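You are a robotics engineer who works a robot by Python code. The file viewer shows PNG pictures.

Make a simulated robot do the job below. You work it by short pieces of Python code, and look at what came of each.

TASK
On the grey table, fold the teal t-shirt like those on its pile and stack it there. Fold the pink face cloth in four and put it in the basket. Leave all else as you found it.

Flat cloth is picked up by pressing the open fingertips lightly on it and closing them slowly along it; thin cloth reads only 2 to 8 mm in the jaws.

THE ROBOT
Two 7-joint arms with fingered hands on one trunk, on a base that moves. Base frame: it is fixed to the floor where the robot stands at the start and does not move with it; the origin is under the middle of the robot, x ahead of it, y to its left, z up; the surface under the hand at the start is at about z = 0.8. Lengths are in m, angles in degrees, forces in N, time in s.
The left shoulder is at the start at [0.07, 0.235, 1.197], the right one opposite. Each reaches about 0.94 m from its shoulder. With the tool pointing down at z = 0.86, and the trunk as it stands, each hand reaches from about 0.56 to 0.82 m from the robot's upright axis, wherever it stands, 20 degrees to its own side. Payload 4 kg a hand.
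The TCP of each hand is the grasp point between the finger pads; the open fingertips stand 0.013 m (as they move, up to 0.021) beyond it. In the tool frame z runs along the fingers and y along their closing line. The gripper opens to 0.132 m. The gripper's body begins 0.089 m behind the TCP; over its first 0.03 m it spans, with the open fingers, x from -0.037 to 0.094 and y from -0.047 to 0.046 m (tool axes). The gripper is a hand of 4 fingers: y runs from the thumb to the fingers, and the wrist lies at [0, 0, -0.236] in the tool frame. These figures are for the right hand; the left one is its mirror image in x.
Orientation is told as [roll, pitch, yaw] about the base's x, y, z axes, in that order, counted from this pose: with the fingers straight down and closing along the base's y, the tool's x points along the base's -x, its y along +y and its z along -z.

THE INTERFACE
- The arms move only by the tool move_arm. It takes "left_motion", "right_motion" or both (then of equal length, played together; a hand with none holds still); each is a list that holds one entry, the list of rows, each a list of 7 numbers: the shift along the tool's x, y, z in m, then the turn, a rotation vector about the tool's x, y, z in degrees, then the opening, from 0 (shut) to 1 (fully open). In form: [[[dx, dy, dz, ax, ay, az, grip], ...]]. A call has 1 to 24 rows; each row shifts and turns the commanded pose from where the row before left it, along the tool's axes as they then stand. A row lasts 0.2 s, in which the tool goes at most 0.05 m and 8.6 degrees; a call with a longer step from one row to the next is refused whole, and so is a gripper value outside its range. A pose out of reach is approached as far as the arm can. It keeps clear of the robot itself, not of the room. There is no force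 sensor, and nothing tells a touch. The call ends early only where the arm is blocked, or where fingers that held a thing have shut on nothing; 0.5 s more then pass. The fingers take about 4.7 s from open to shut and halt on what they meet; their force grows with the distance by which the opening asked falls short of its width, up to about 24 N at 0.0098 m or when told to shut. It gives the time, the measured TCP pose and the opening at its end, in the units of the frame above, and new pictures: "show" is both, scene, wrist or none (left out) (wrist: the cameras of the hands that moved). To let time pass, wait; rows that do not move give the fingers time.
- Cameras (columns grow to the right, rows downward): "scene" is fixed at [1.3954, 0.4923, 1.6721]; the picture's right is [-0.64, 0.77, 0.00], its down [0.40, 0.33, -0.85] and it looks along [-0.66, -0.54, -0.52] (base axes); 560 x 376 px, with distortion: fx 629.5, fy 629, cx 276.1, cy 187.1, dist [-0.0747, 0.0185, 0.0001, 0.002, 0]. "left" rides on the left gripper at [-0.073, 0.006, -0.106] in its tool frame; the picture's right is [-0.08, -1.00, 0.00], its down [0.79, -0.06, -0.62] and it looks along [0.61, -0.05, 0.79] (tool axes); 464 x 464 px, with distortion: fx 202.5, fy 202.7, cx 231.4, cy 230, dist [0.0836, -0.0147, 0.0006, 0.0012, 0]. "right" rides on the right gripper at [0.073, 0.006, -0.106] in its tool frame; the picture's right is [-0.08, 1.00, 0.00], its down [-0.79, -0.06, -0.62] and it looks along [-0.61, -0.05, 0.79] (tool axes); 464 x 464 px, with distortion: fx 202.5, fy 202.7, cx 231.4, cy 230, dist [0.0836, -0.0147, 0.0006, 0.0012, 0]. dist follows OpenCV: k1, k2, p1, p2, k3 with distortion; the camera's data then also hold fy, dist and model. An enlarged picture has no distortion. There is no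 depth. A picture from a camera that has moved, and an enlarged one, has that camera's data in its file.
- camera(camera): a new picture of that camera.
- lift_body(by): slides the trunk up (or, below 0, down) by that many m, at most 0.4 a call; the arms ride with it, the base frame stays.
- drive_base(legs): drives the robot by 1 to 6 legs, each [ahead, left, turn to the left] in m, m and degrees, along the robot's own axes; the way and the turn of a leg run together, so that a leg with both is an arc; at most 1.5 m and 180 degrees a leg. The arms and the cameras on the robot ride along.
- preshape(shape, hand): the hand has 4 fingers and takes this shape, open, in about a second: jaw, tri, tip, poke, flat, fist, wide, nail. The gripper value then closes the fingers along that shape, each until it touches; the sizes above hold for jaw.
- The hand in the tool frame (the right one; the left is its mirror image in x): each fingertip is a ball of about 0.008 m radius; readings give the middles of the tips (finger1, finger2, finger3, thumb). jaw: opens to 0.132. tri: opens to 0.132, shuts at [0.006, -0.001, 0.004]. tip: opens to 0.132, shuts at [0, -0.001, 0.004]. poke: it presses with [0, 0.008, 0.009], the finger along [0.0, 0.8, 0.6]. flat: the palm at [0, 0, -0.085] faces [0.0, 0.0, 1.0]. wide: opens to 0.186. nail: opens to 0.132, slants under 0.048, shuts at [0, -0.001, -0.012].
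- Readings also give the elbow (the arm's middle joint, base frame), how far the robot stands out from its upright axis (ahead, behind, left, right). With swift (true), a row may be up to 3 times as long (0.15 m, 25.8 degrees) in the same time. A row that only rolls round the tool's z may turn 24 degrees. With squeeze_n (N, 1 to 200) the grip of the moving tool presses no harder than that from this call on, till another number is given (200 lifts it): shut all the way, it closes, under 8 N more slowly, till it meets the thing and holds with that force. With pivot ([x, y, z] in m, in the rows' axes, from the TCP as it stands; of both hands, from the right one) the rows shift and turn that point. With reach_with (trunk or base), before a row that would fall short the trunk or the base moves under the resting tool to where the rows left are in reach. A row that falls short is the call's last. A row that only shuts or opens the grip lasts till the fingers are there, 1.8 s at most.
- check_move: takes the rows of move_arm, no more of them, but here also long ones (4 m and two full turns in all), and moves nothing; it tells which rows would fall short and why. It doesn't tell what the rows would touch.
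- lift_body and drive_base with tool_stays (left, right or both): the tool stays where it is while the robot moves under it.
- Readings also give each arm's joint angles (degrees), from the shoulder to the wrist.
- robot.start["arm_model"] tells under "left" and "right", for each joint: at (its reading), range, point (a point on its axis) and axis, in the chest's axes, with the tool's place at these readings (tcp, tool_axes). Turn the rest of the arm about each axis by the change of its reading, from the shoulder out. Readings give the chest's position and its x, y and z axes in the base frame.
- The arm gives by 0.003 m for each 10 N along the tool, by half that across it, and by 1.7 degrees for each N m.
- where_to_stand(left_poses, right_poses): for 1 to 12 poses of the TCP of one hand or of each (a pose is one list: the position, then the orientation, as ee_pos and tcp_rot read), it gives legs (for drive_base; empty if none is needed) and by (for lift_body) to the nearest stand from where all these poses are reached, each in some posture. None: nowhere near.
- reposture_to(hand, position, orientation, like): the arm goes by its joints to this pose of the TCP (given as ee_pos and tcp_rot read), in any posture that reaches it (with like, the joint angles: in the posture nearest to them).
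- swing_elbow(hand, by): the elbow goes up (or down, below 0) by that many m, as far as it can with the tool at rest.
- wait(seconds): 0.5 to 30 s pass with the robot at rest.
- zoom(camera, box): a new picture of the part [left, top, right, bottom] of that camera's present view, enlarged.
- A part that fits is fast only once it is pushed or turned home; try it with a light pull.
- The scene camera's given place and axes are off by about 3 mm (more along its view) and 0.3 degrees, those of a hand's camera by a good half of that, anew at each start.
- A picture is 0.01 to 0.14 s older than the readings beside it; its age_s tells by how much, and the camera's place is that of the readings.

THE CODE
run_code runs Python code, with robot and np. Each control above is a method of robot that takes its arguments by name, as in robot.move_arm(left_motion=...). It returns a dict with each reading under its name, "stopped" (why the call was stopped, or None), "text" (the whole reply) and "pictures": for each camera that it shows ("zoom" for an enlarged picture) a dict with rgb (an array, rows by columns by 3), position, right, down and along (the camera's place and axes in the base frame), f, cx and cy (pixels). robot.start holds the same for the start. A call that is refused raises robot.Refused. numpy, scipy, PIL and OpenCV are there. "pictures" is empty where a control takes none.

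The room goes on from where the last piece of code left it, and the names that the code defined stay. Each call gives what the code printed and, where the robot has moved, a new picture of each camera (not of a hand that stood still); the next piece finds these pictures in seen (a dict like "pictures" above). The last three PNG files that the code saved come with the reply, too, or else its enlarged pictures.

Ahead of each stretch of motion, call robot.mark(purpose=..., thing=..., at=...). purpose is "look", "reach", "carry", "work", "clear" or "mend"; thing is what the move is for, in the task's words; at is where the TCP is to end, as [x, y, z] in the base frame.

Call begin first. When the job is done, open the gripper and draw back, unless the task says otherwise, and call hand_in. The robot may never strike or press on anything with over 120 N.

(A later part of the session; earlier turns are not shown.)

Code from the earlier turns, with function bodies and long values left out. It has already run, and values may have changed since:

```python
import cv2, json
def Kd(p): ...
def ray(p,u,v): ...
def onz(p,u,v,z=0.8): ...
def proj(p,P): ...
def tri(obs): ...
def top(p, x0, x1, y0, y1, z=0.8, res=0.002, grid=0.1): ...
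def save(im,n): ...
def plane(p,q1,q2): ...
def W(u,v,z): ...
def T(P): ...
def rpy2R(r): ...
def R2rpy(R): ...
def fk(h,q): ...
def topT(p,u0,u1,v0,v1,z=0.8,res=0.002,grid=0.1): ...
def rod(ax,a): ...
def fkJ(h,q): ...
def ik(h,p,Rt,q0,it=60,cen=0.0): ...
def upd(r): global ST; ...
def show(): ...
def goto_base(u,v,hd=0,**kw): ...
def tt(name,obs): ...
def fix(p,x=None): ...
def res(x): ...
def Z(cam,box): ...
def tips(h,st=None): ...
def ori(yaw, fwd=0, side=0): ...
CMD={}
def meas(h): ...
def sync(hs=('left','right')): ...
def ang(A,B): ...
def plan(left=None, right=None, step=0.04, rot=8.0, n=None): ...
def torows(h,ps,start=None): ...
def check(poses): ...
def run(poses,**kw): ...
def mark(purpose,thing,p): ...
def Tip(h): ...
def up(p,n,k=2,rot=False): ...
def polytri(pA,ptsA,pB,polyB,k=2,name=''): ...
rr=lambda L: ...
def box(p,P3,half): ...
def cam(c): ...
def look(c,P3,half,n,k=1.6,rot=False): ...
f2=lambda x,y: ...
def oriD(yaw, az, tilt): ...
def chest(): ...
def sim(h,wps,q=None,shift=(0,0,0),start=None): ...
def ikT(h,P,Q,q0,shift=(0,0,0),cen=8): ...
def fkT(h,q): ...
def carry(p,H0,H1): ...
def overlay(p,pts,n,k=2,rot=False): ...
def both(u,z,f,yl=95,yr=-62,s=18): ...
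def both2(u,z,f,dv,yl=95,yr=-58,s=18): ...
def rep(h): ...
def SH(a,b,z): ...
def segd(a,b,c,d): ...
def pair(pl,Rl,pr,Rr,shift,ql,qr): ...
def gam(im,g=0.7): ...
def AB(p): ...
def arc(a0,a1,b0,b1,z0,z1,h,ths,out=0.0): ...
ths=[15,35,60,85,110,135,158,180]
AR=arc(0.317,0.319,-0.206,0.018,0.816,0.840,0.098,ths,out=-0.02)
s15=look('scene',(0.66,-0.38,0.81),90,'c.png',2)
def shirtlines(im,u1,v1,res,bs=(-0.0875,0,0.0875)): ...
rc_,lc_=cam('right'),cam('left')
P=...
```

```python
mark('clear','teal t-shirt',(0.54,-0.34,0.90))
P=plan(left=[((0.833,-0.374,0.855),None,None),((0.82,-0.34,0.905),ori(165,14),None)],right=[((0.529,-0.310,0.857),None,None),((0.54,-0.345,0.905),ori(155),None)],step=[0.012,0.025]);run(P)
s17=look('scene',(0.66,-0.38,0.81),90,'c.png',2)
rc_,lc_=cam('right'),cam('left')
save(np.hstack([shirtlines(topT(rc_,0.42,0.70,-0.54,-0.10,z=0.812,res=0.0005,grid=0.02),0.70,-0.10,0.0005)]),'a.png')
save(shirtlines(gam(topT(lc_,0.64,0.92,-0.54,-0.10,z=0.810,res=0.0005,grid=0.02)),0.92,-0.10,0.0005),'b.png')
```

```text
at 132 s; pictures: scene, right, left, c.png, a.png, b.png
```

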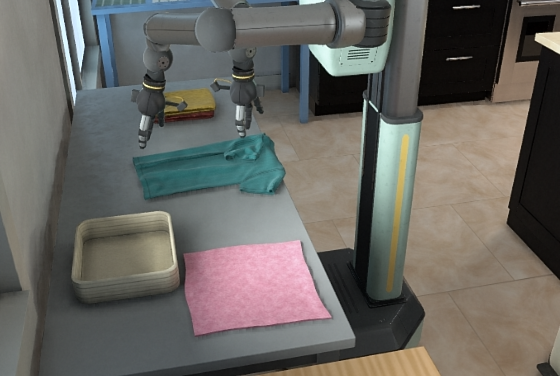

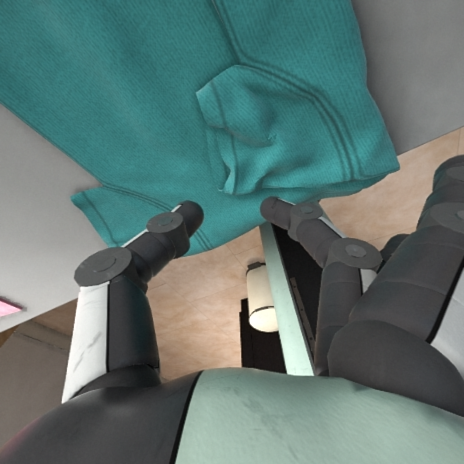

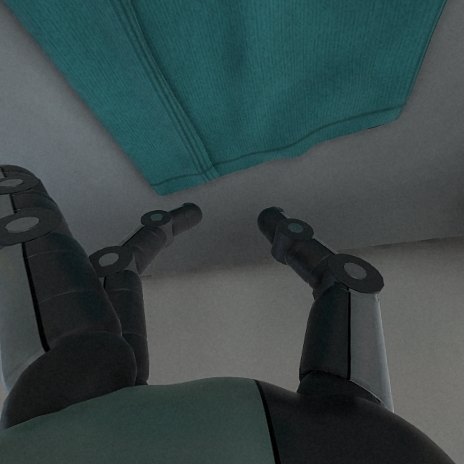

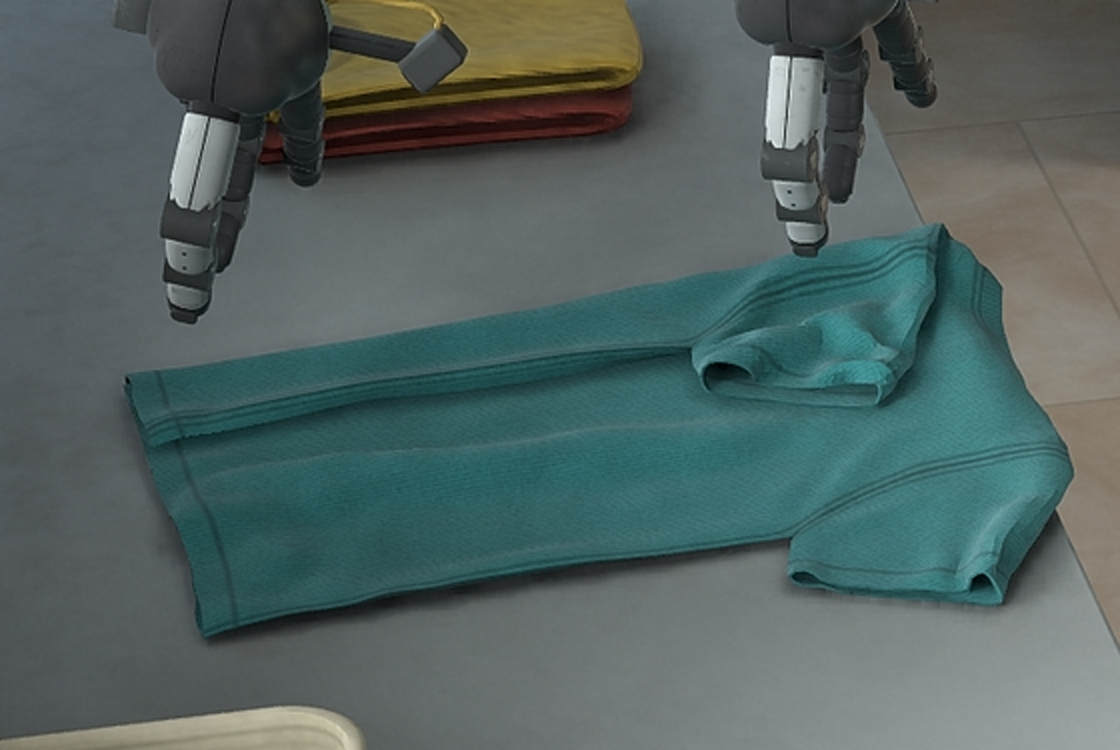

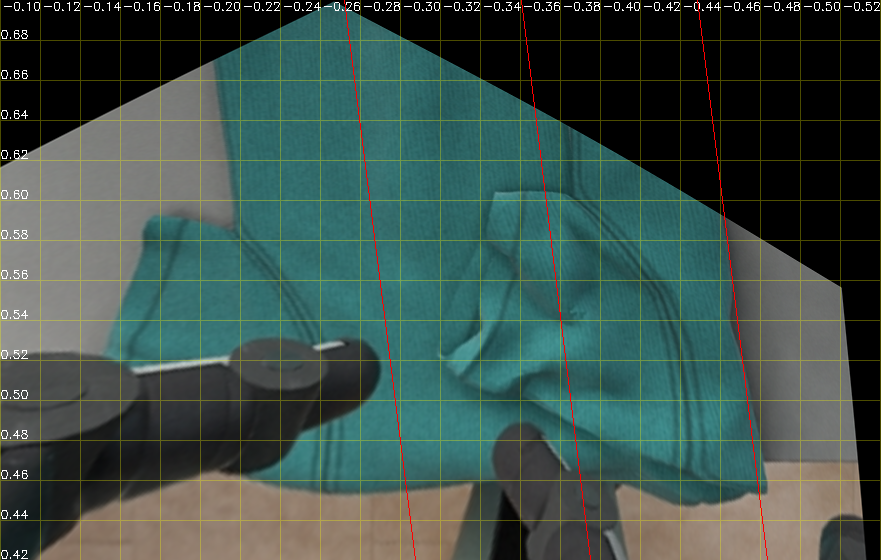

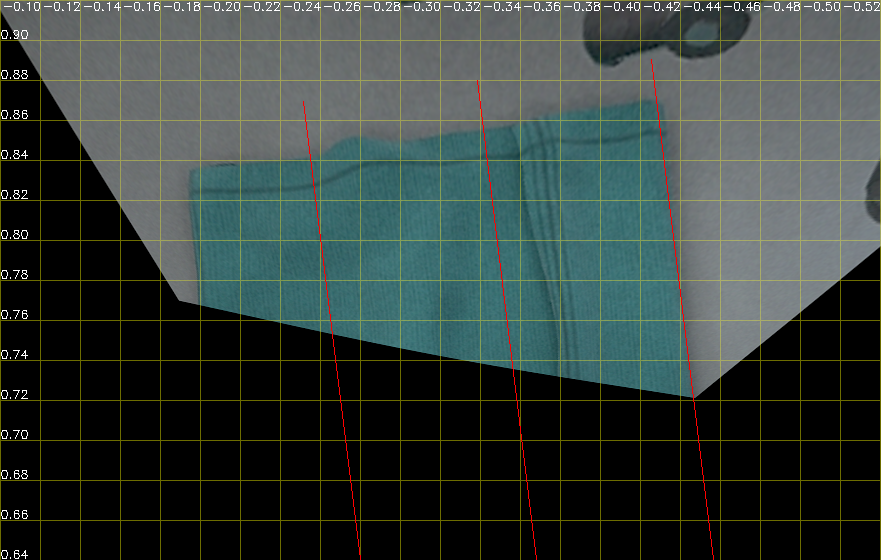

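```python
RRg=ori(6,16,-2)
Lw=[((0.74,-0.15,0.93),ori(110,10)),((0.56,-0.13,0.92),ori(40)),((0.53,-0.165,0.88),ori(-12))]
Rw=[((0.62,-0.46,0.93),ori(105,5)),((0.78,-0.38,0.92),ori(45,14)),((0.815,-0.215,0.88),RRg)]
ql=sim('left',Lw+[((0.53,-0.165,0.815),ori(-12)),(SH(0.315,0.09,0.925),ori(0,0,12)),(SH(0.315,-0.04,0.838),ori(10,0,8)),(SH(0.315,-0.065,0.835),ori(10,0,2))])
qr=sim('right',Rw+[((0.815,-0.215,0.817),RRg),(SH(0.02,0.06,0.836),ori(6,16,30))])
P=plan(left=[(p,R,0.255) for p,R in Lw],right=[(p,R,0.255) for p,R in Rw],step=0.04,rot=8.3);check(P)
```

```text
left [ 0.74 -0.15  0.93] [ 106.   41. -114.  111.  -69.   -3.   -2.] err 0.0 0.0 elbow [0.55 0.09 1.32]
left [ 0.56 -0.13  0.92] [ 107.   52. -116.  139.  -74.   -2.  -56.] err 0.0 0.0 elbow [0.51 0.14 1.31]
left [ 0.53 -0.16  0.88] [ 100.   44. -118.  141.  -71.  -11.  -99.] err 0.0 0.0 elbow [0.55 0.1  1.29]
left [ 0.53 -0.16  0.82] [  88.   43. -118.  133.  -68.  -21. -106.] err 0.0 0.0 elbow [0.55 0.1  1.23]
left [ 0.53 -0.29  0.92] [ 112.    4. -115.  129.  -69.   10.  -60.] err 0.0 0.0 elbow [ 0.61 -0.12  1.38]
left [ 0.54 -0.42  0.84] [  98.  -13. -117.  103.  -68.    4.  -55.] err 0.0 0.0 elbow [ 0.61 -0.23  1.29]
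left [ 0.55 -0.45  0.84] [  95.  -10. -115.  103.  -66.   -0.  -58.] err 0.0 0.0 elbow [ 0.62 -0.21  1.27]
right [ 0.62 -0.46  0.93] [ 109.   26. -115.  127.  -68.   -1.   -8.] err 0.0 0.0 elbow [ 0.59 -0.72  1.35]
right [ 0.78 -0.38  0.92] [ 102.   12. -112.   93.  -68.   -3.   36.] err 0.0 0.0 elbow [ 0.62 -0.63  1.32]
right [ 0.82 -0.22  0.88] [  89.  -20. -109.   47.  -72.   -4.   63.] err 0.0 0.0 elbow [ 0.59 -0.44  1.24]
right [ 0.82 -0.22  0.82] [ 76. -21. -95.  36. -71. -22.  48.] err 0.0 0.0 elbow [ 0.58 -0.44  1.18]
right [ 0.82 -0.29  0.84] [ 68.  18. -84.  78. -50. -13.  41.] err 0.0 0.0 elbow [ 0.59 -0.67  1.13]
23 rows: every row is in reach
left fingertips at the last pose, as now bent (base frame): [[0.408, -0.409, 0.891], [0.336, -0.44, 0.875], [0.38, -0.373, 0.892], [0.295, -0.473, 0.876]]
right fingertips at the last pose, as now bent (base frame): [[0.543, -0.572, 0.879], [0.524, -0.651, 0.873], [0.58, -0.596, 0.889], [0.495, -0.695, 0.878]]
at 132 s; pictures: scene
```

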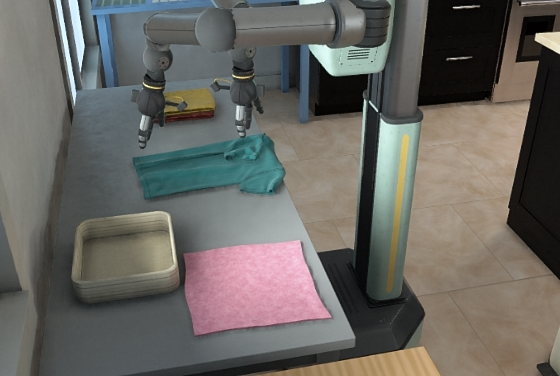

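```python
mark('reach','teal t-shirt',(0.815,-0.215,0.88))
run(P);show()
lz=Z('left',[110,40,350,280]);rz=Z('right',[140,60,340,260])
save(np.hstack([topT(lz,0.45,0.61,-0.26,-0.10,z=0.811,res=0.00028,grid=0.02),gam(topT(rz,0.74,0.90,-0.29,-0.13,z=0.809,res=0.00028,grid=0.02))]),'a.png')
s18=look('scene',(0.53,-0.18,0.81),40,'c.png',2)
```

```text
left T [ 0.5294 -0.1641  0.8803] rpyT [ -0.1   0.  -11.8] w 0.0338 q [102.1, 43.3, -120.5, 141.5, -69.1, -11.4, -98.0]
right T [ 0.8145 -0.214   0.8798] rpyT [ -4.  -15.5   6.6] w 0.033 q [89.0, -20.5, -107.2, 47.0, -73.1, -5.0, 62.9]
base T [ 0.206 -0.356  0.   ] -0.0 chest [-0.0529, -0.4114, 1.2581] t 137.7
at 138 s; pictures: scene, right, left, a.png, c.png
```

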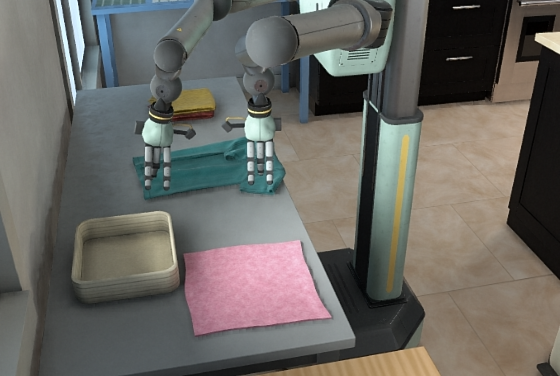

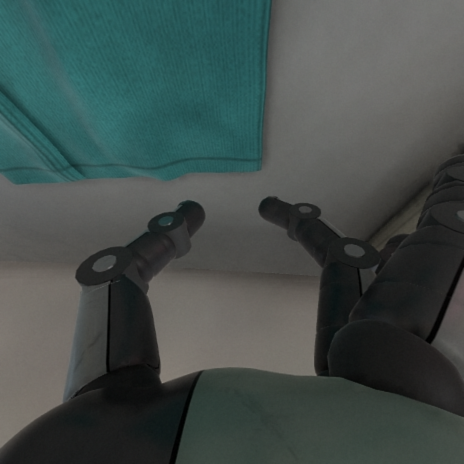

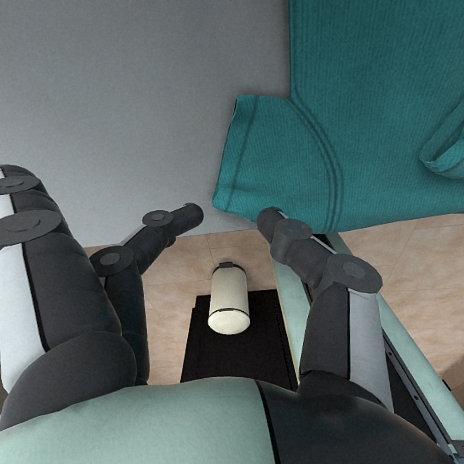

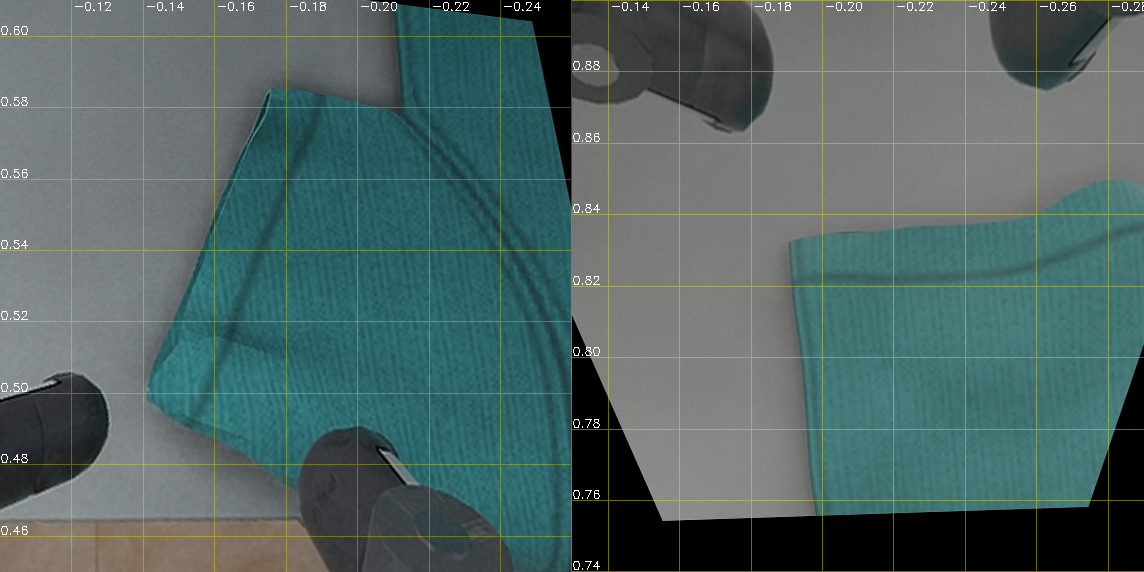

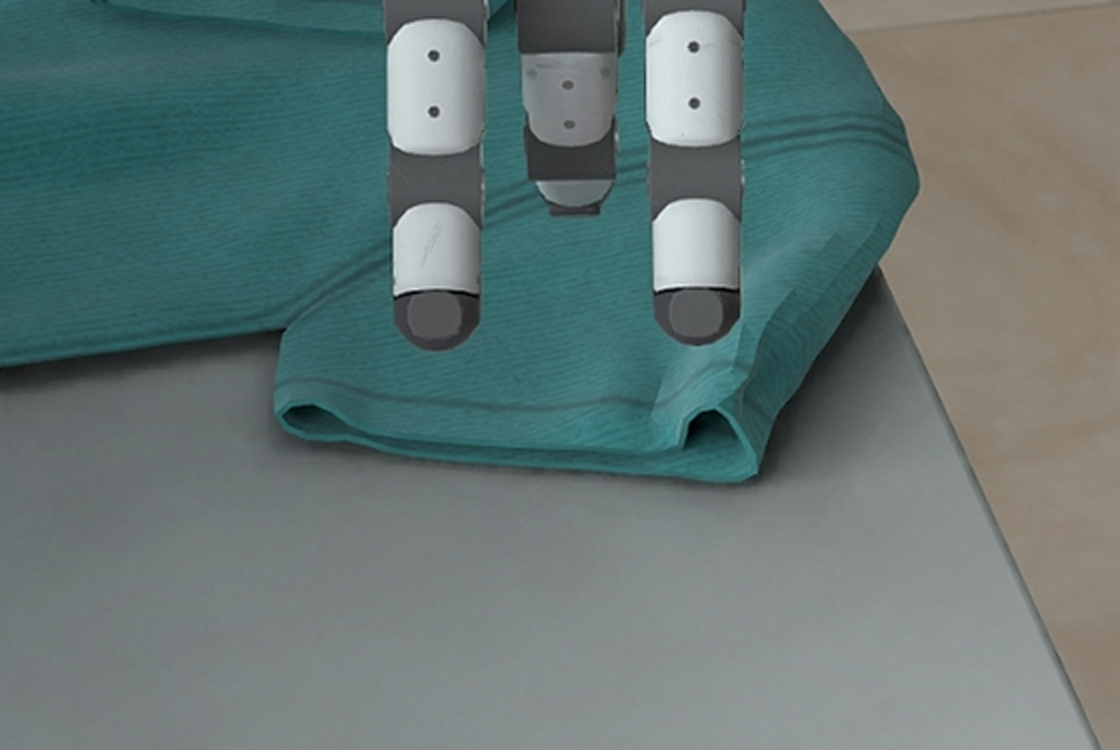

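```python
gl=np.array([0.524,-0.170,0.8145]);gr=np.array([0.813,-0.2115,0.8165]);Rl=ori(-18,0,-2)
mark('reach','teal t-shirt',gr)
run(plan(left=[(gl+[0,0,0.015],Rl,0.255),(gl,Rl,0.255)],right=[(gr+[0,0,0.015],RRg,0.255),(gr,RRg,0.255)],step=[0.025,0.0075]));rep('left');rep('right')
look('left',gl,90,'a.png',1.4);look('right',gr,90,'b.png',1.4)
mark('work','teal t-shirt',gr)
run(plan(left=[(gl,ori(-18),0.0)],right=[(gr,ori(6,16,0),0.0)],n=9),squeeze_n=14);rep('left');rep('right')
```

```text
off right [0.0001 0.0015 0.0019] 0.1
left cmd [ 0.524  -0.17    0.8145] meas [ 0.5232 -0.1688  0.8148] w 0.0338 [[-0.0224, 0.1009, -0.0107], [-0.0007, 0.0246, 0.0051], [0.0235, 0.1031, -0.012], [-0.0004, -0.0256, 0.0043]] 139.1
right cmd [ 0.813  -0.2115  0.8165] meas [ 0.8131 -0.21    0.8184] w 0.0333 [[0.0229, 0.1019, -0.0124], [-0.0005, 0.0238, 0.005], [-0.0231, 0.1004, -0.0104], [0.0003, -0.027, 0.0031]] 139.1
left cmd [ 0.524  -0.17    0.8145] meas [ 0.5235 -0.1687  0.815 ] w 0.0095 [[-0.0228, 0.078, 0.0031], [0.0, 0.005, 0.002], [0.0237, 0.0816, 0.0023], [0.0002, -0.0124, 0.002]] 141.4
right cmd [ 0.813  -0.2115  0.8165] meas [ 0.8124 -0.2103  0.8176] w 0.008 [[0.0227, 0.0842, 0.0012], [0.0003, 0.0063, 0.0012], [-0.0229, 0.0785, 0.0032], [0.0, -0.0112, 0.0021]] 141.4
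at 141 s; pictures: scene, right, left, a.png, b.png
```

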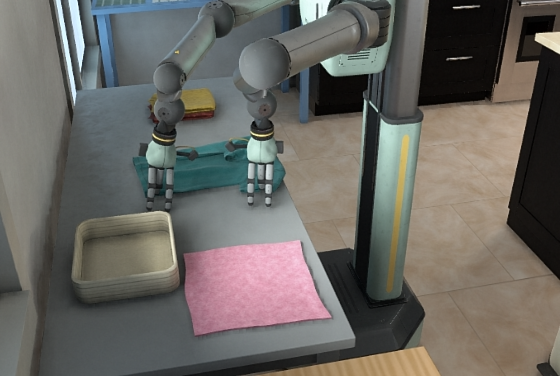

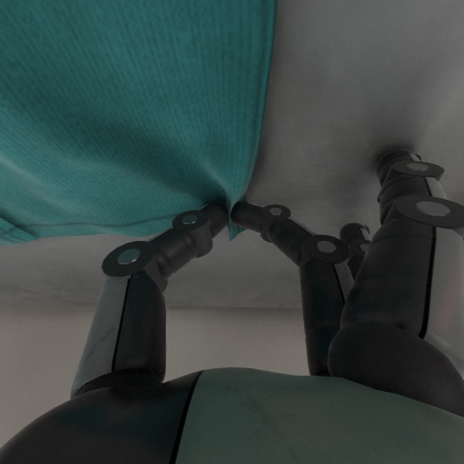

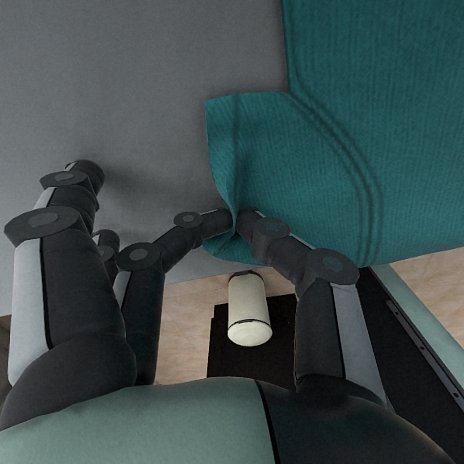

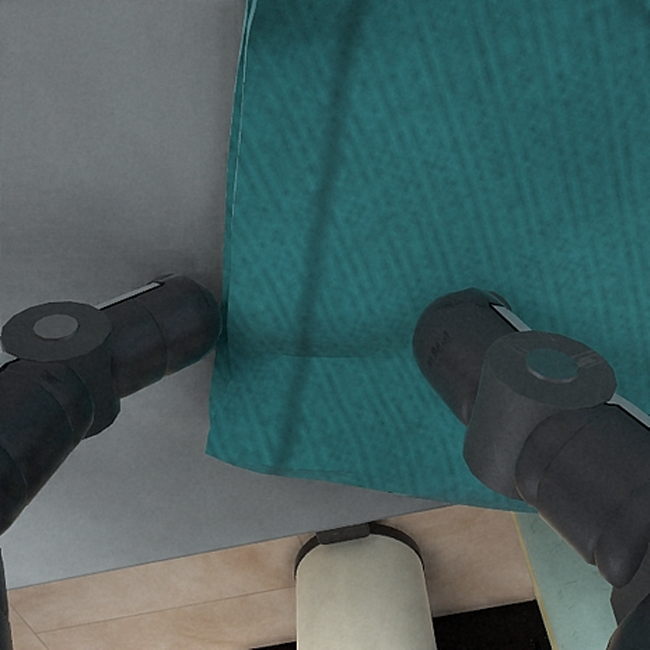

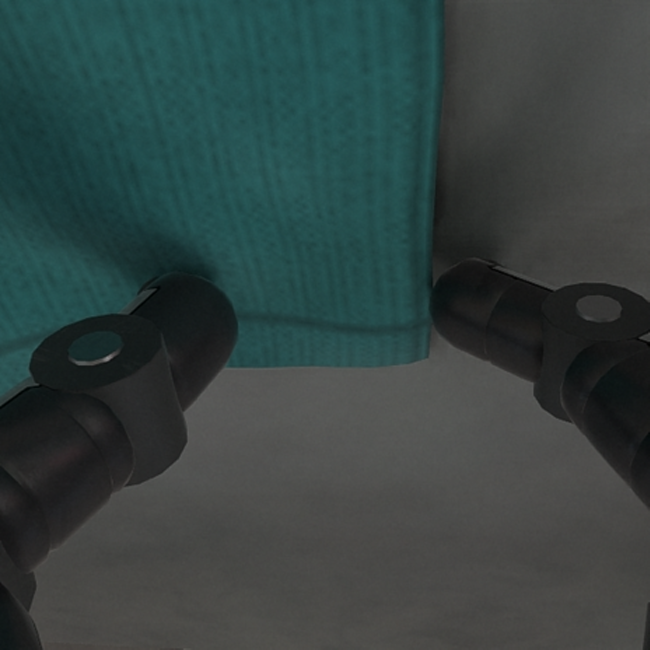

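```python
aL,bL=AB(CMD['left'][0]);aR,bR=AB(CMD['right'][0]);print(aL,bL,aR,bR)
A_R=arc(aR,aR-0.002,bR,0.061,0.819,0.836,0.027,ths)
A_L=arc(aL,aL+0.002,bL,-0.028,0.816,0.856,0.092,ths,out=0.0)
WR=[(p,ori(6,16,30*(t/180)),0) for p,t in zip(A_R,ths)]
WL=[(p,ori(-18+36*t/180,0,10*min(1,t/90)),0) for p,t in zip(A_L,ths)]
P=plan(left=WL,right=WR,step=0.02,rot=6);check(P)
```

```text
0.30251 0.21097825 0.02074050000000003 0.13453150000000005
20 rows: every row is in reach
left fingertips at the last pose, as now bent (base frame): [[0.23, -0.595, 0.867], [0.184, -0.655, 0.855], [0.189, -0.576, 0.866], [0.179, -0.671, 0.852]]
right fingertips at the last pose, as now bent (base frame): [[0.491, -0.652, 0.867], [0.477, -0.727, 0.837], [0.525, -0.682, 0.876], [0.47, -0.74, 0.83]]
at 141 s; pictures: scene
```

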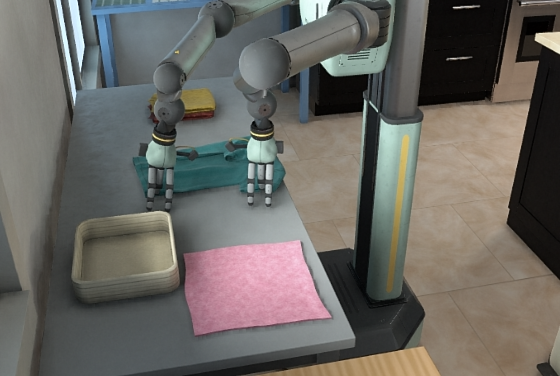

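```python
mark('work','teal t-shirt',A_L[-1])
run(P);rep('left');rep('right')
s19=look('scene',(0.66,-0.36,0.81),85,'c.png',2)
rc_,lc_=cam('right'),cam('left')
save(np.hstack([shirtlines(topT(lc_,0.42,0.70,-0.50,-0.22,z=0.815,res=0.0004,grid=0.02),0.70,-0.22,0.0004),shirtlines(gam(topT(rc_,0.64,0.92,-0.46,-0.20,z=0.812,res=0.0004,grid=0.02)),0.92,-0.20,0.0004)]),'a.png')
save(shirtlines(topT(s19,0.40,0.92,-0.6,-0.1,z=0.810,res=0.0007,grid=0.05),0.92,-0.1,0.0007),'b.png')
```

```text
left cmd [ 0.5512 -0.4074  0.856 ] meas [ 0.551  -0.4075  0.8565] w 0.009 [[-0.0237, 0.0772, 0.004], [0.0, 0.005, 0.002], [0.0228, 0.0818, 0.0029], [0.0002, -0.0124, 0.002]] 146.6
right cmd [ 0.824  -0.2842  0.836 ] meas [ 0.8242 -0.2842  0.8356] w 0.004 [[0.023, 0.0768, 0.0041], [0.0001, 0.0066, 0.004], [-0.0229, 0.0782, 0.0039], [0.0004, -0.01, 0.0033]] 146.6
at 147 s; pictures: scene, right, left, c.png, a.png, b.png
```

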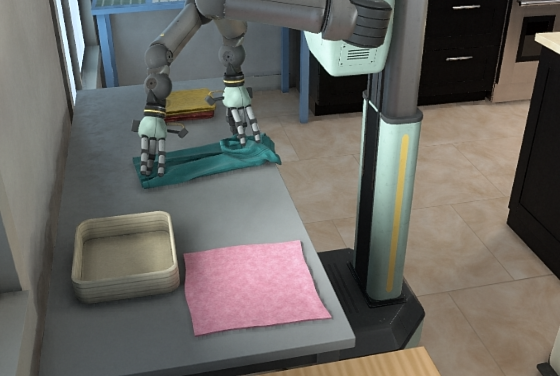

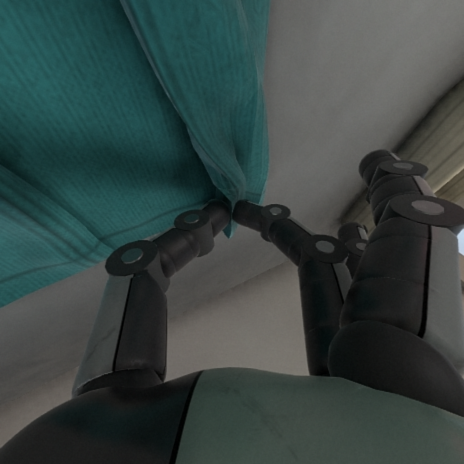

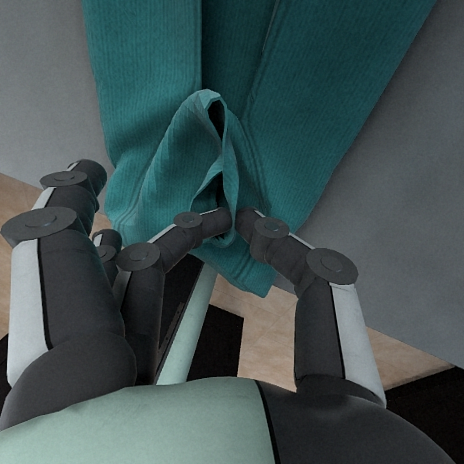

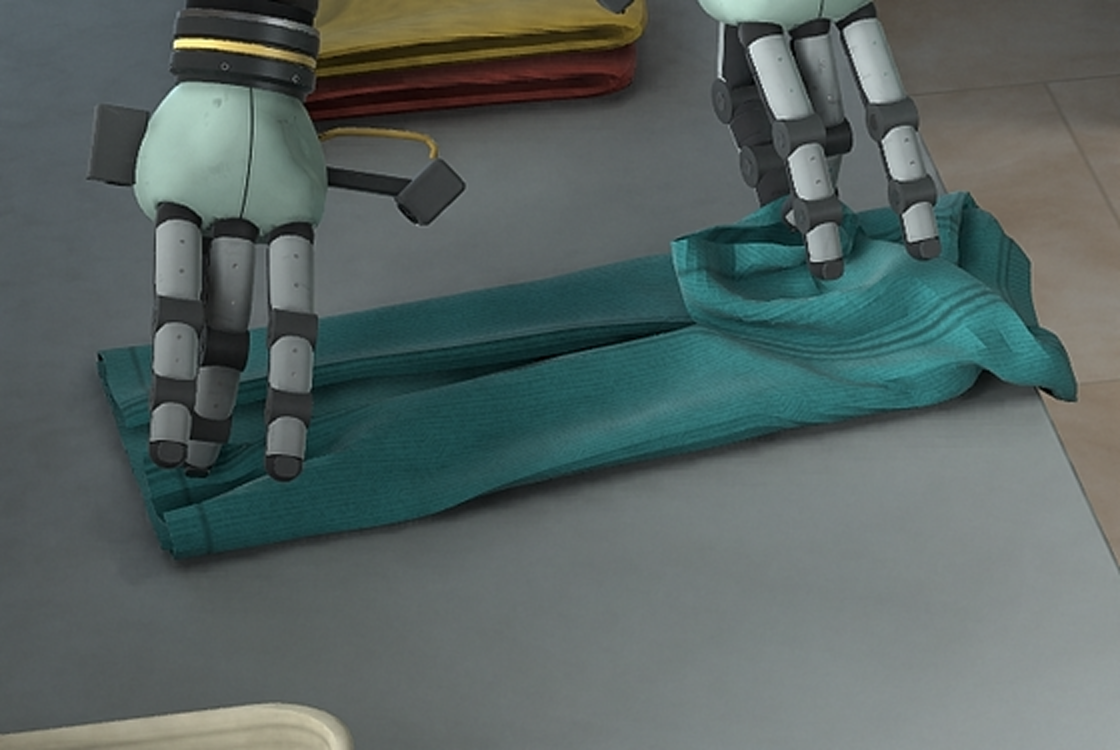

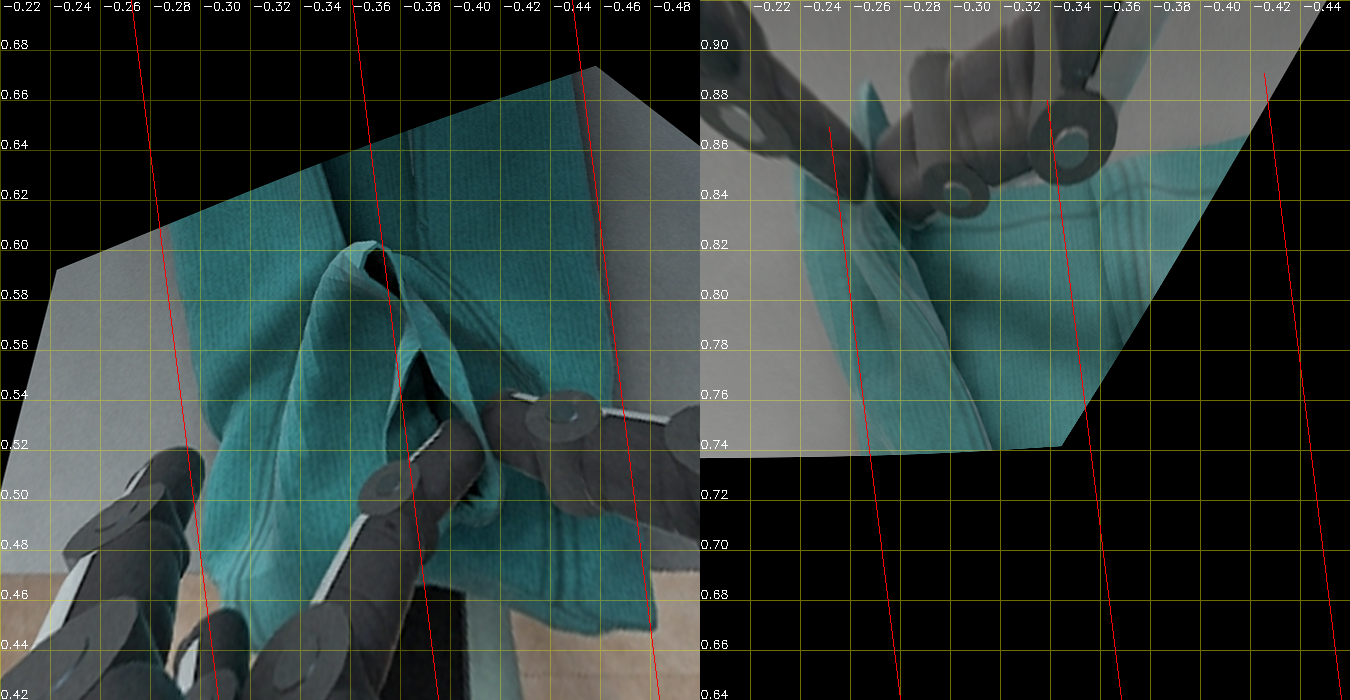

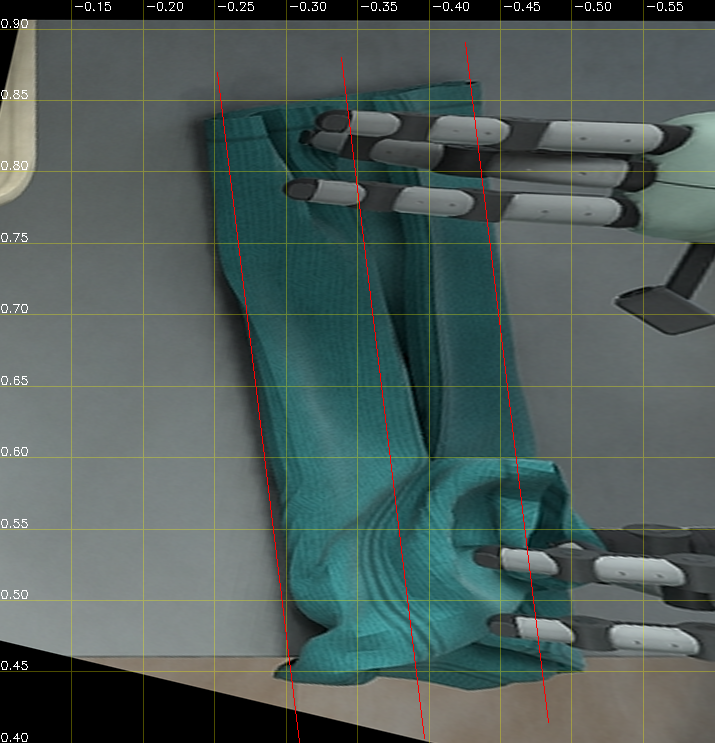

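```python
P=plan(left=[(SH(0.305,-0.044,0.848),ori(18,0,9),0),(SH(0.298,-0.069,0.842),ori(18,0,3),0.27)],right=[(SH(0.018,0.042,0.833),ori(6,16,28),0),(SH(0.020,0.022,0.831),ori(6,16,4),0.27)],step=0.008,rot=6,n=[3,8]);check(P)
mark('work','teal t-shirt',SH(0.298,-0.069,0.842))
run(P);rep('left');rep('right')
mark('clear','teal t-shirt',SH(0.298,-0.04,0.90))
P=plan(left=[(SH(0.298,-0.071,0.865),None,None),(SH(0.29,-0.03,0.915),ori(35),None)],right=[(SH(0.02,0.019,0.855),None,None),(SH(0.02,-0.02,0.90),ori(25,14),None)],step=[0.012,0.025]);run(P)
s20=look('scene',(0.66,-0.36,0.81),85,'c.png',2)
rc_,lc_=cam('right'),cam('left')
save(np.hstack([shirtlines(topT(lc_,0.40,0.70,-0.52,-0.22,z=0.82,res=0.0005,grid=0.02),0.70,-0.22,0.0005),shirtlines(gam(topT(rc_,0.62,0.92,-0.50,-0.20,z=0.812,res=0.0005,grid=0.02)),0.92,-0.20,0.0005)]),'a.png')
save(shirtlines(topT(s20,0.40,0.92,-0.6,-0.1,z=0.812,res=0.0007,grid=0.05),0.92,-0.1,0.0007),'b.png')
```

```text
11 rows: every row is in reach
left fingertips at the last pose, as now bent (base frame): [[0.215, -0.634, 0.842], [0.168, -0.694, 0.84], [0.173, -0.614, 0.843], [0.162, -0.71, 0.839]]
right fingertips at the last pose, as now bent (base frame): [[0.475, -0.688, 0.824], [0.457, -0.759, 0.828], [0.513, -0.711, 0.837], [0.448, -0.774, 0.828]]
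left cmd [ 0.5627 -0.4473  0.842 ] meas [ 0.5614 -0.4465  0.8416] w 0.033 [[-0.0231, 0.103, -0.012], [0.0001, 0.0247, 0.0059], [0.0233, 0.1014, -0.0127], [0.0002, -0.0272, 0.0039]] 150.0
right cmd [ 0.8275 -0.3231  0.831 ] meas [ 0.8278 -0.3228  0.831 ] w 0.0345 [[0.0233, 0.1023, -0.0117], [-0.0007, 0.0242, 0.0053], [-0.0228, 0.101, -0.0112], [-0.0002, -0.0265, 0.0045]] 150.0
Traceback (most recent call last):
  File "code72", line 9, in <module>
    save(np.hstack([shirtlines(topT(lc_,0.40,0.70,-0.52,-0.22,z=0.82,res=0.0005,grid=0.02),0.70,-0.22,0.0005),shirtlines(gam(topT(rc_,0.62,0.92,-0.50,-0.20,z=0.812,res=0.0005,grid=0.02)),0.92,-0.20,0.0005)]),'a.png')
         ~~~~~~~~~^^^^^^^^^^^^^^^^^^^^^^^^^^^^^^^^^^^^^^^^^^^^^^^^^^^^^^^^^^^^^^^^^^^^^^^^^^^^^^^^^^^^^^^^^^^^^^^^^^^^^^^^^^^^^^^^^^^^^^^^^^^^^^^^^^^^^^^^^^^^^^^^^^^^^^^^^^^^^^^^^^^^^^^^^^^^^^^^^^^^^^^^^^^^^
ValueError: all the input array dimensions except for the concatenation axis must match exactly, but along dimension 0, the array at index 0 has size 600 and the array at index 1 has size 601
at 152 s; pictures: scene, right, left, c.png
```

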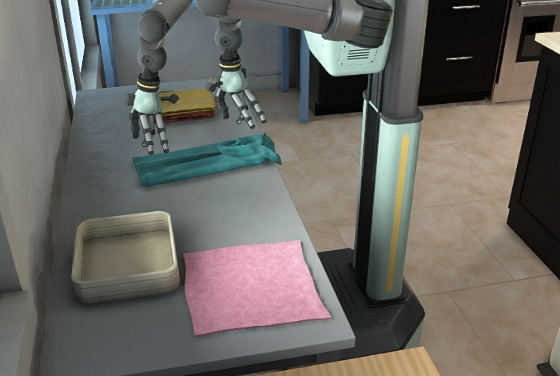

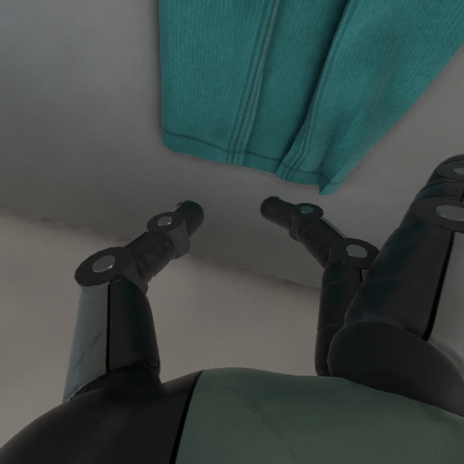

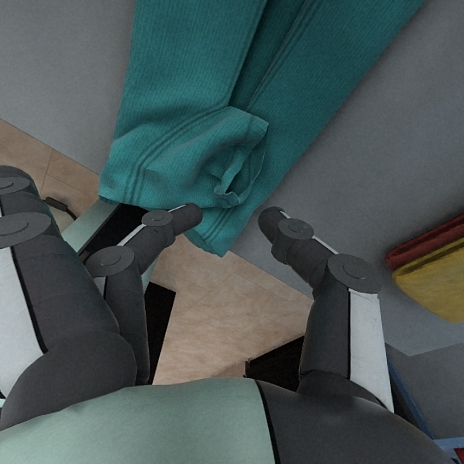

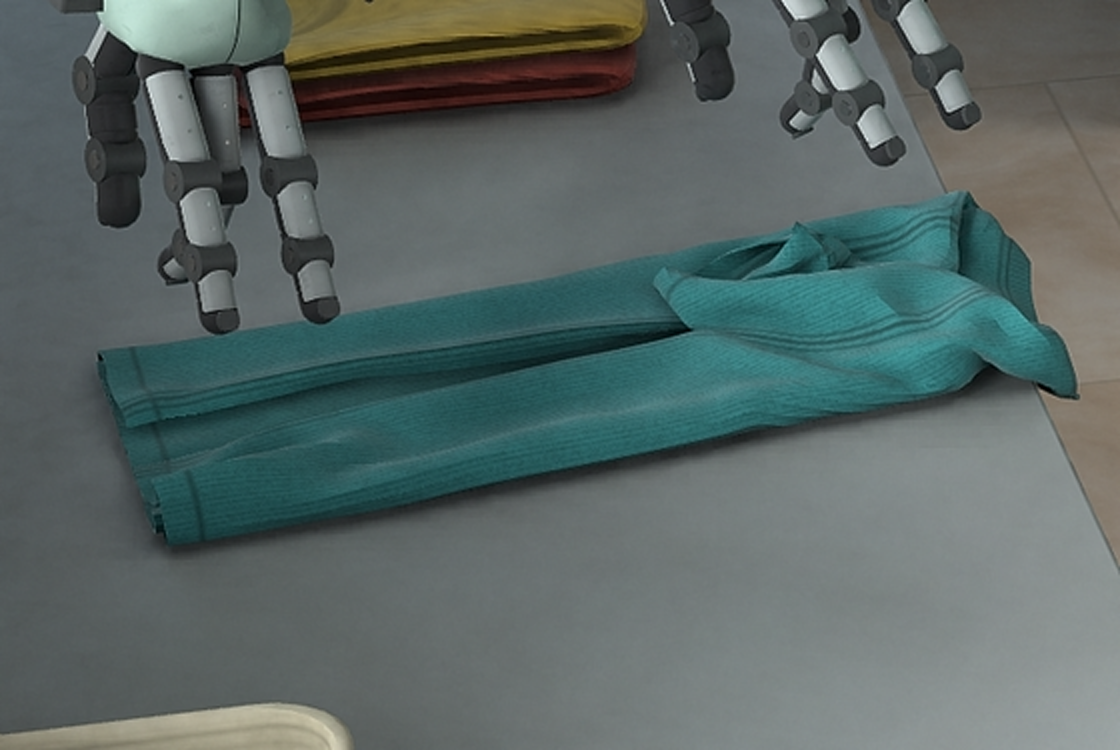

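```python
def hs(*ims):
    h=min(i.shape[0] for i in ims);return np.hstack([i[:h] for i in ims])
lz=Z('left',[60,0,400,300]);rz=Z('right',[130,0,400,240])
save(hs(shirtlines(topT(lz,0.40,0.70,-0.52,-0.22,z=0.82,res=0.0005,grid=0.02),0.70,-0.22,0.0005),shirtlines(gam(topT(rz,0.62,0.92,-0.50,-0.20,z=0.812,res=0.0005,grid=0.02)),0.92,-0.20,0.0005)),'a.png')
up(Z('scene',[125,150,180,195]),'b.png',2)
up(Z('scene',[205,120,295,180]),'c.png',2)
```

```text
at 152 s; pictures: a.png, b.png, c.png
```

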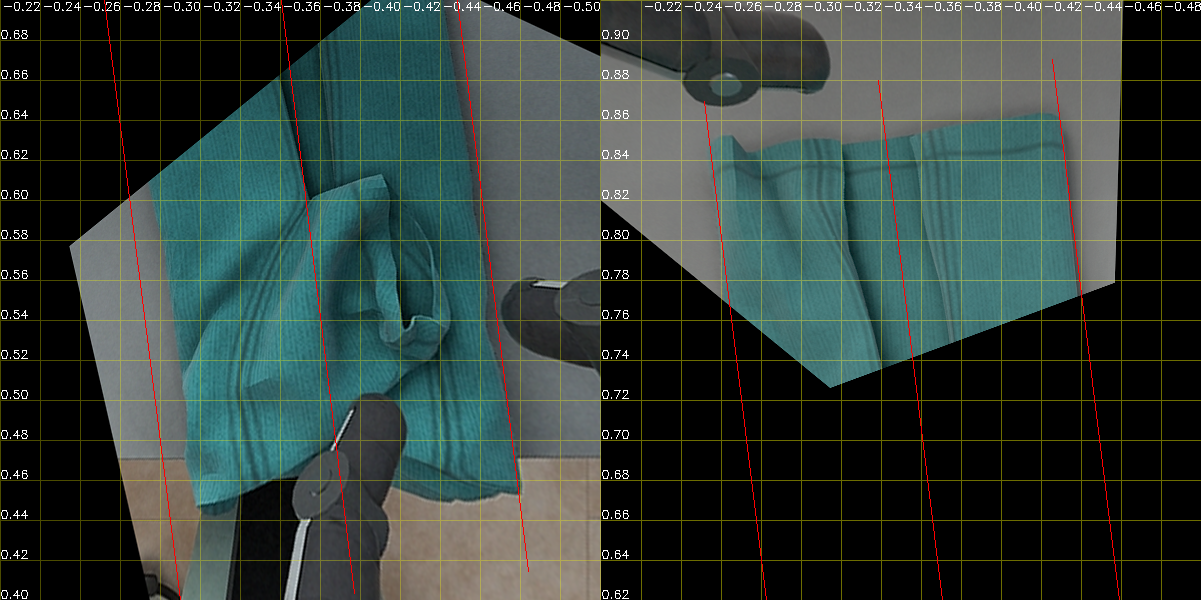

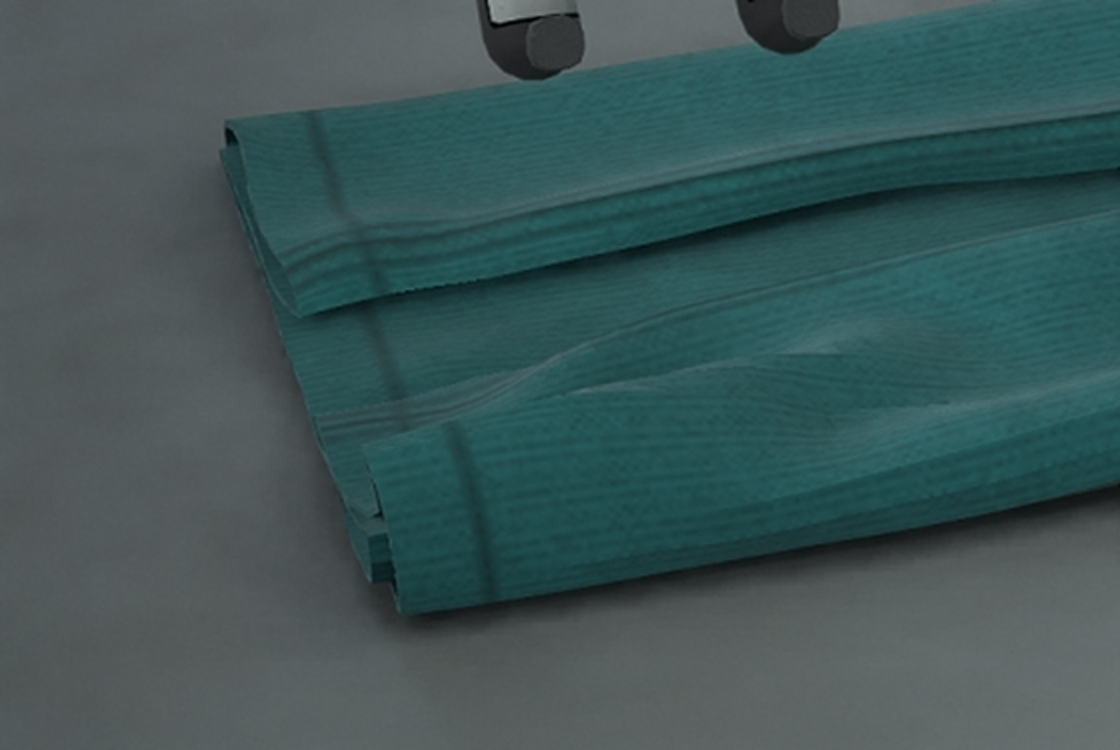

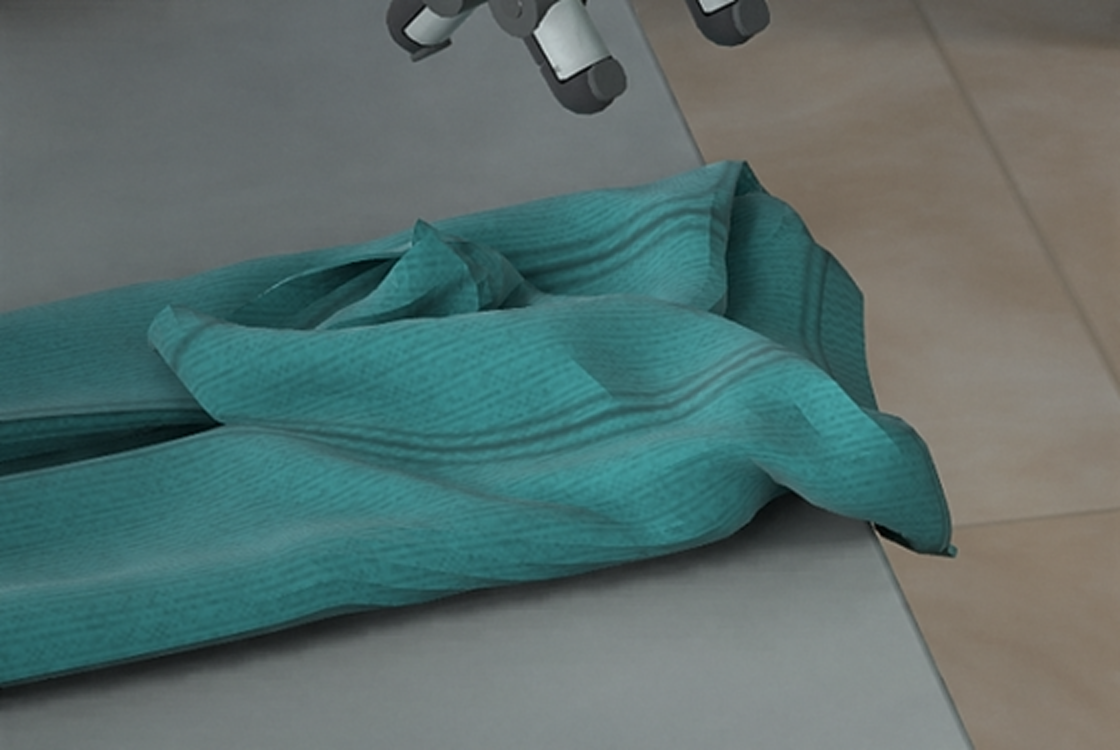

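```python
sz=Z('scene',[205,120,295,180]);lz2=Z('left',[90,80,290,280]);up(lz2,'a.png',2)
```

```text
at 152 s; pictures: a.png
```

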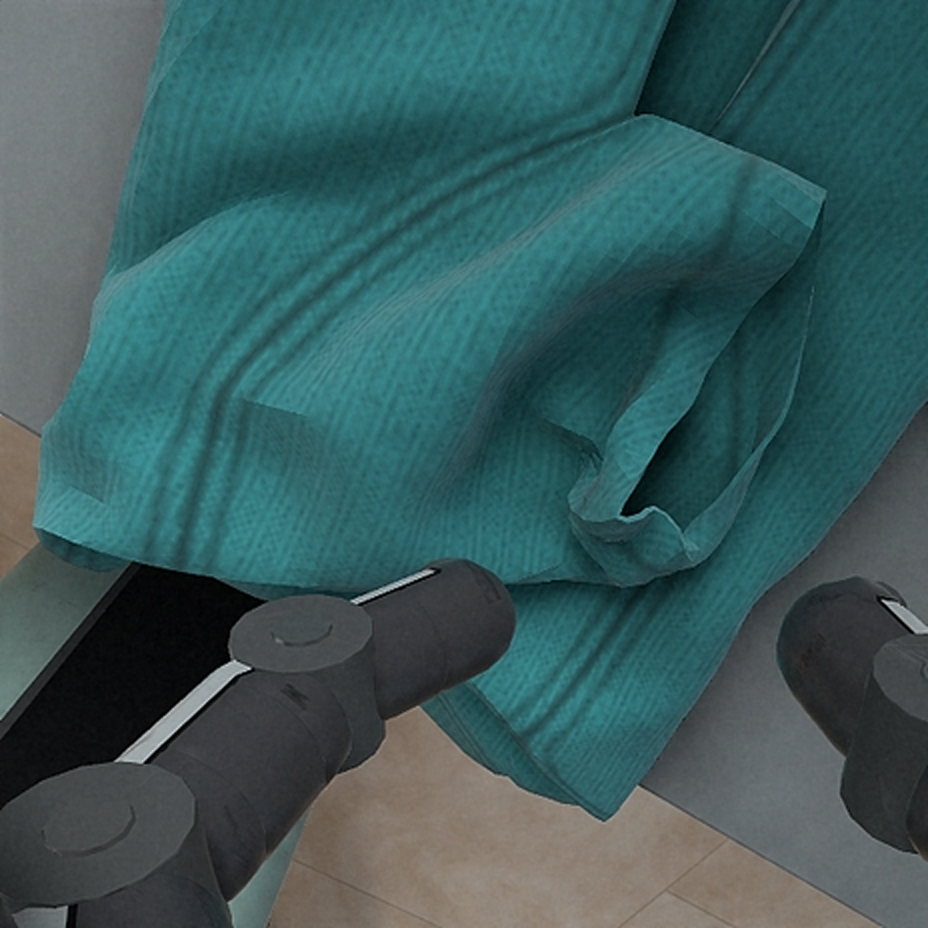

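```python
tt('cuff peak',[(sz,418/2,222/2),(lz2,655/2,507/2)])
tt('cuff low corner',[(sz,168/2,307/2),(lz2,826/2,191/2)])
tt('armpit',[(sz,220/2,424/2),(lz2,636/2,114/2)])
tt('R shoulder corner',[(sz,745/2,162/2),(lz2,607/2,820/2)])
tt('L shoulder corner',[(sz,945/2,470/2),(lz2,35/2,527/2)])
tt('L shoulder corner',[(sz,953/2,552/2),(lz2,35/2,527/2)])
polytri(sz,[(560,340),(470,315),(640,300),(760,345)],lz2,[(250,395),(350,320),(450,270),(560,210),(660,150)],name='ridge')
```

```text
cuff peak [ 0.5494 -0.4196  0.8448] [0.0023, 0.0023]
cuff low corner [ 0.6118 -0.4065  0.8367] [0.002, 0.002]
armpit [ 0.6016 -0.3753  0.8205] [0.0011, 0.0011]
R shoulder corner [ 0.4559 -0.4797  0.823 ] [0.0005, 0.0005]
L shoulder corner [ 0.4423 -0.3182  0.8172] [0.0018, 0.0018]
L shoulder corner [ 0.4368 -0.3147  0.8016] [0.0044, 0.0044]
ridge (560, 340) [ 0.5259 -0.3468  0.848 ] 0.0002
ridge (470, 315) [ 0.5457 -0.3526  0.854 ] 0.0003
ridge (640, 300) [ 0.5149 -0.3469  0.8511] 0.0093
ridge (760, 345) [ 0.4944 -0.3456  0.8323] 0.018
at 152 s; pictures: none, as the robot has not moved
```

```python
Rp=ori(85,-8,0)
P=plan(left=[((0.538,-0.35,0.875),Rp,None),((0.538,-0.35,0.829),None,None),((0.545,-0.378,0.852),None,None),((0.55,-0.39,0.835),None,None),((0.562,-0.45,0.833),None,None),((0.57,-0.455,0.86),None,None),((0.62,-0.36,0.91),ori(92,-5,-5),None)],step=[0.025,0.012,0.018,0.012,0.012,0.015,0.035])
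check(P);mark('work','teal t-shirt',(0.562,-0.45,0.833));run(P)
sz=Z('scene',[205,120,295,180]);up(sz,'c.png',2)
lz2=look('left',(0.54,-0.39,0.83),110,'a.png',2)
```

```text
28 rows: every row is in reach
left fingertips at the last pose, as now bent (base frame): [[0.199, -0.586, 0.929], [0.245, -0.651, 0.906], [0.172, -0.623, 0.934], [0.287, -0.682, 0.904]]
at 158 s; pictures: scene, left, c.png, a.png
```

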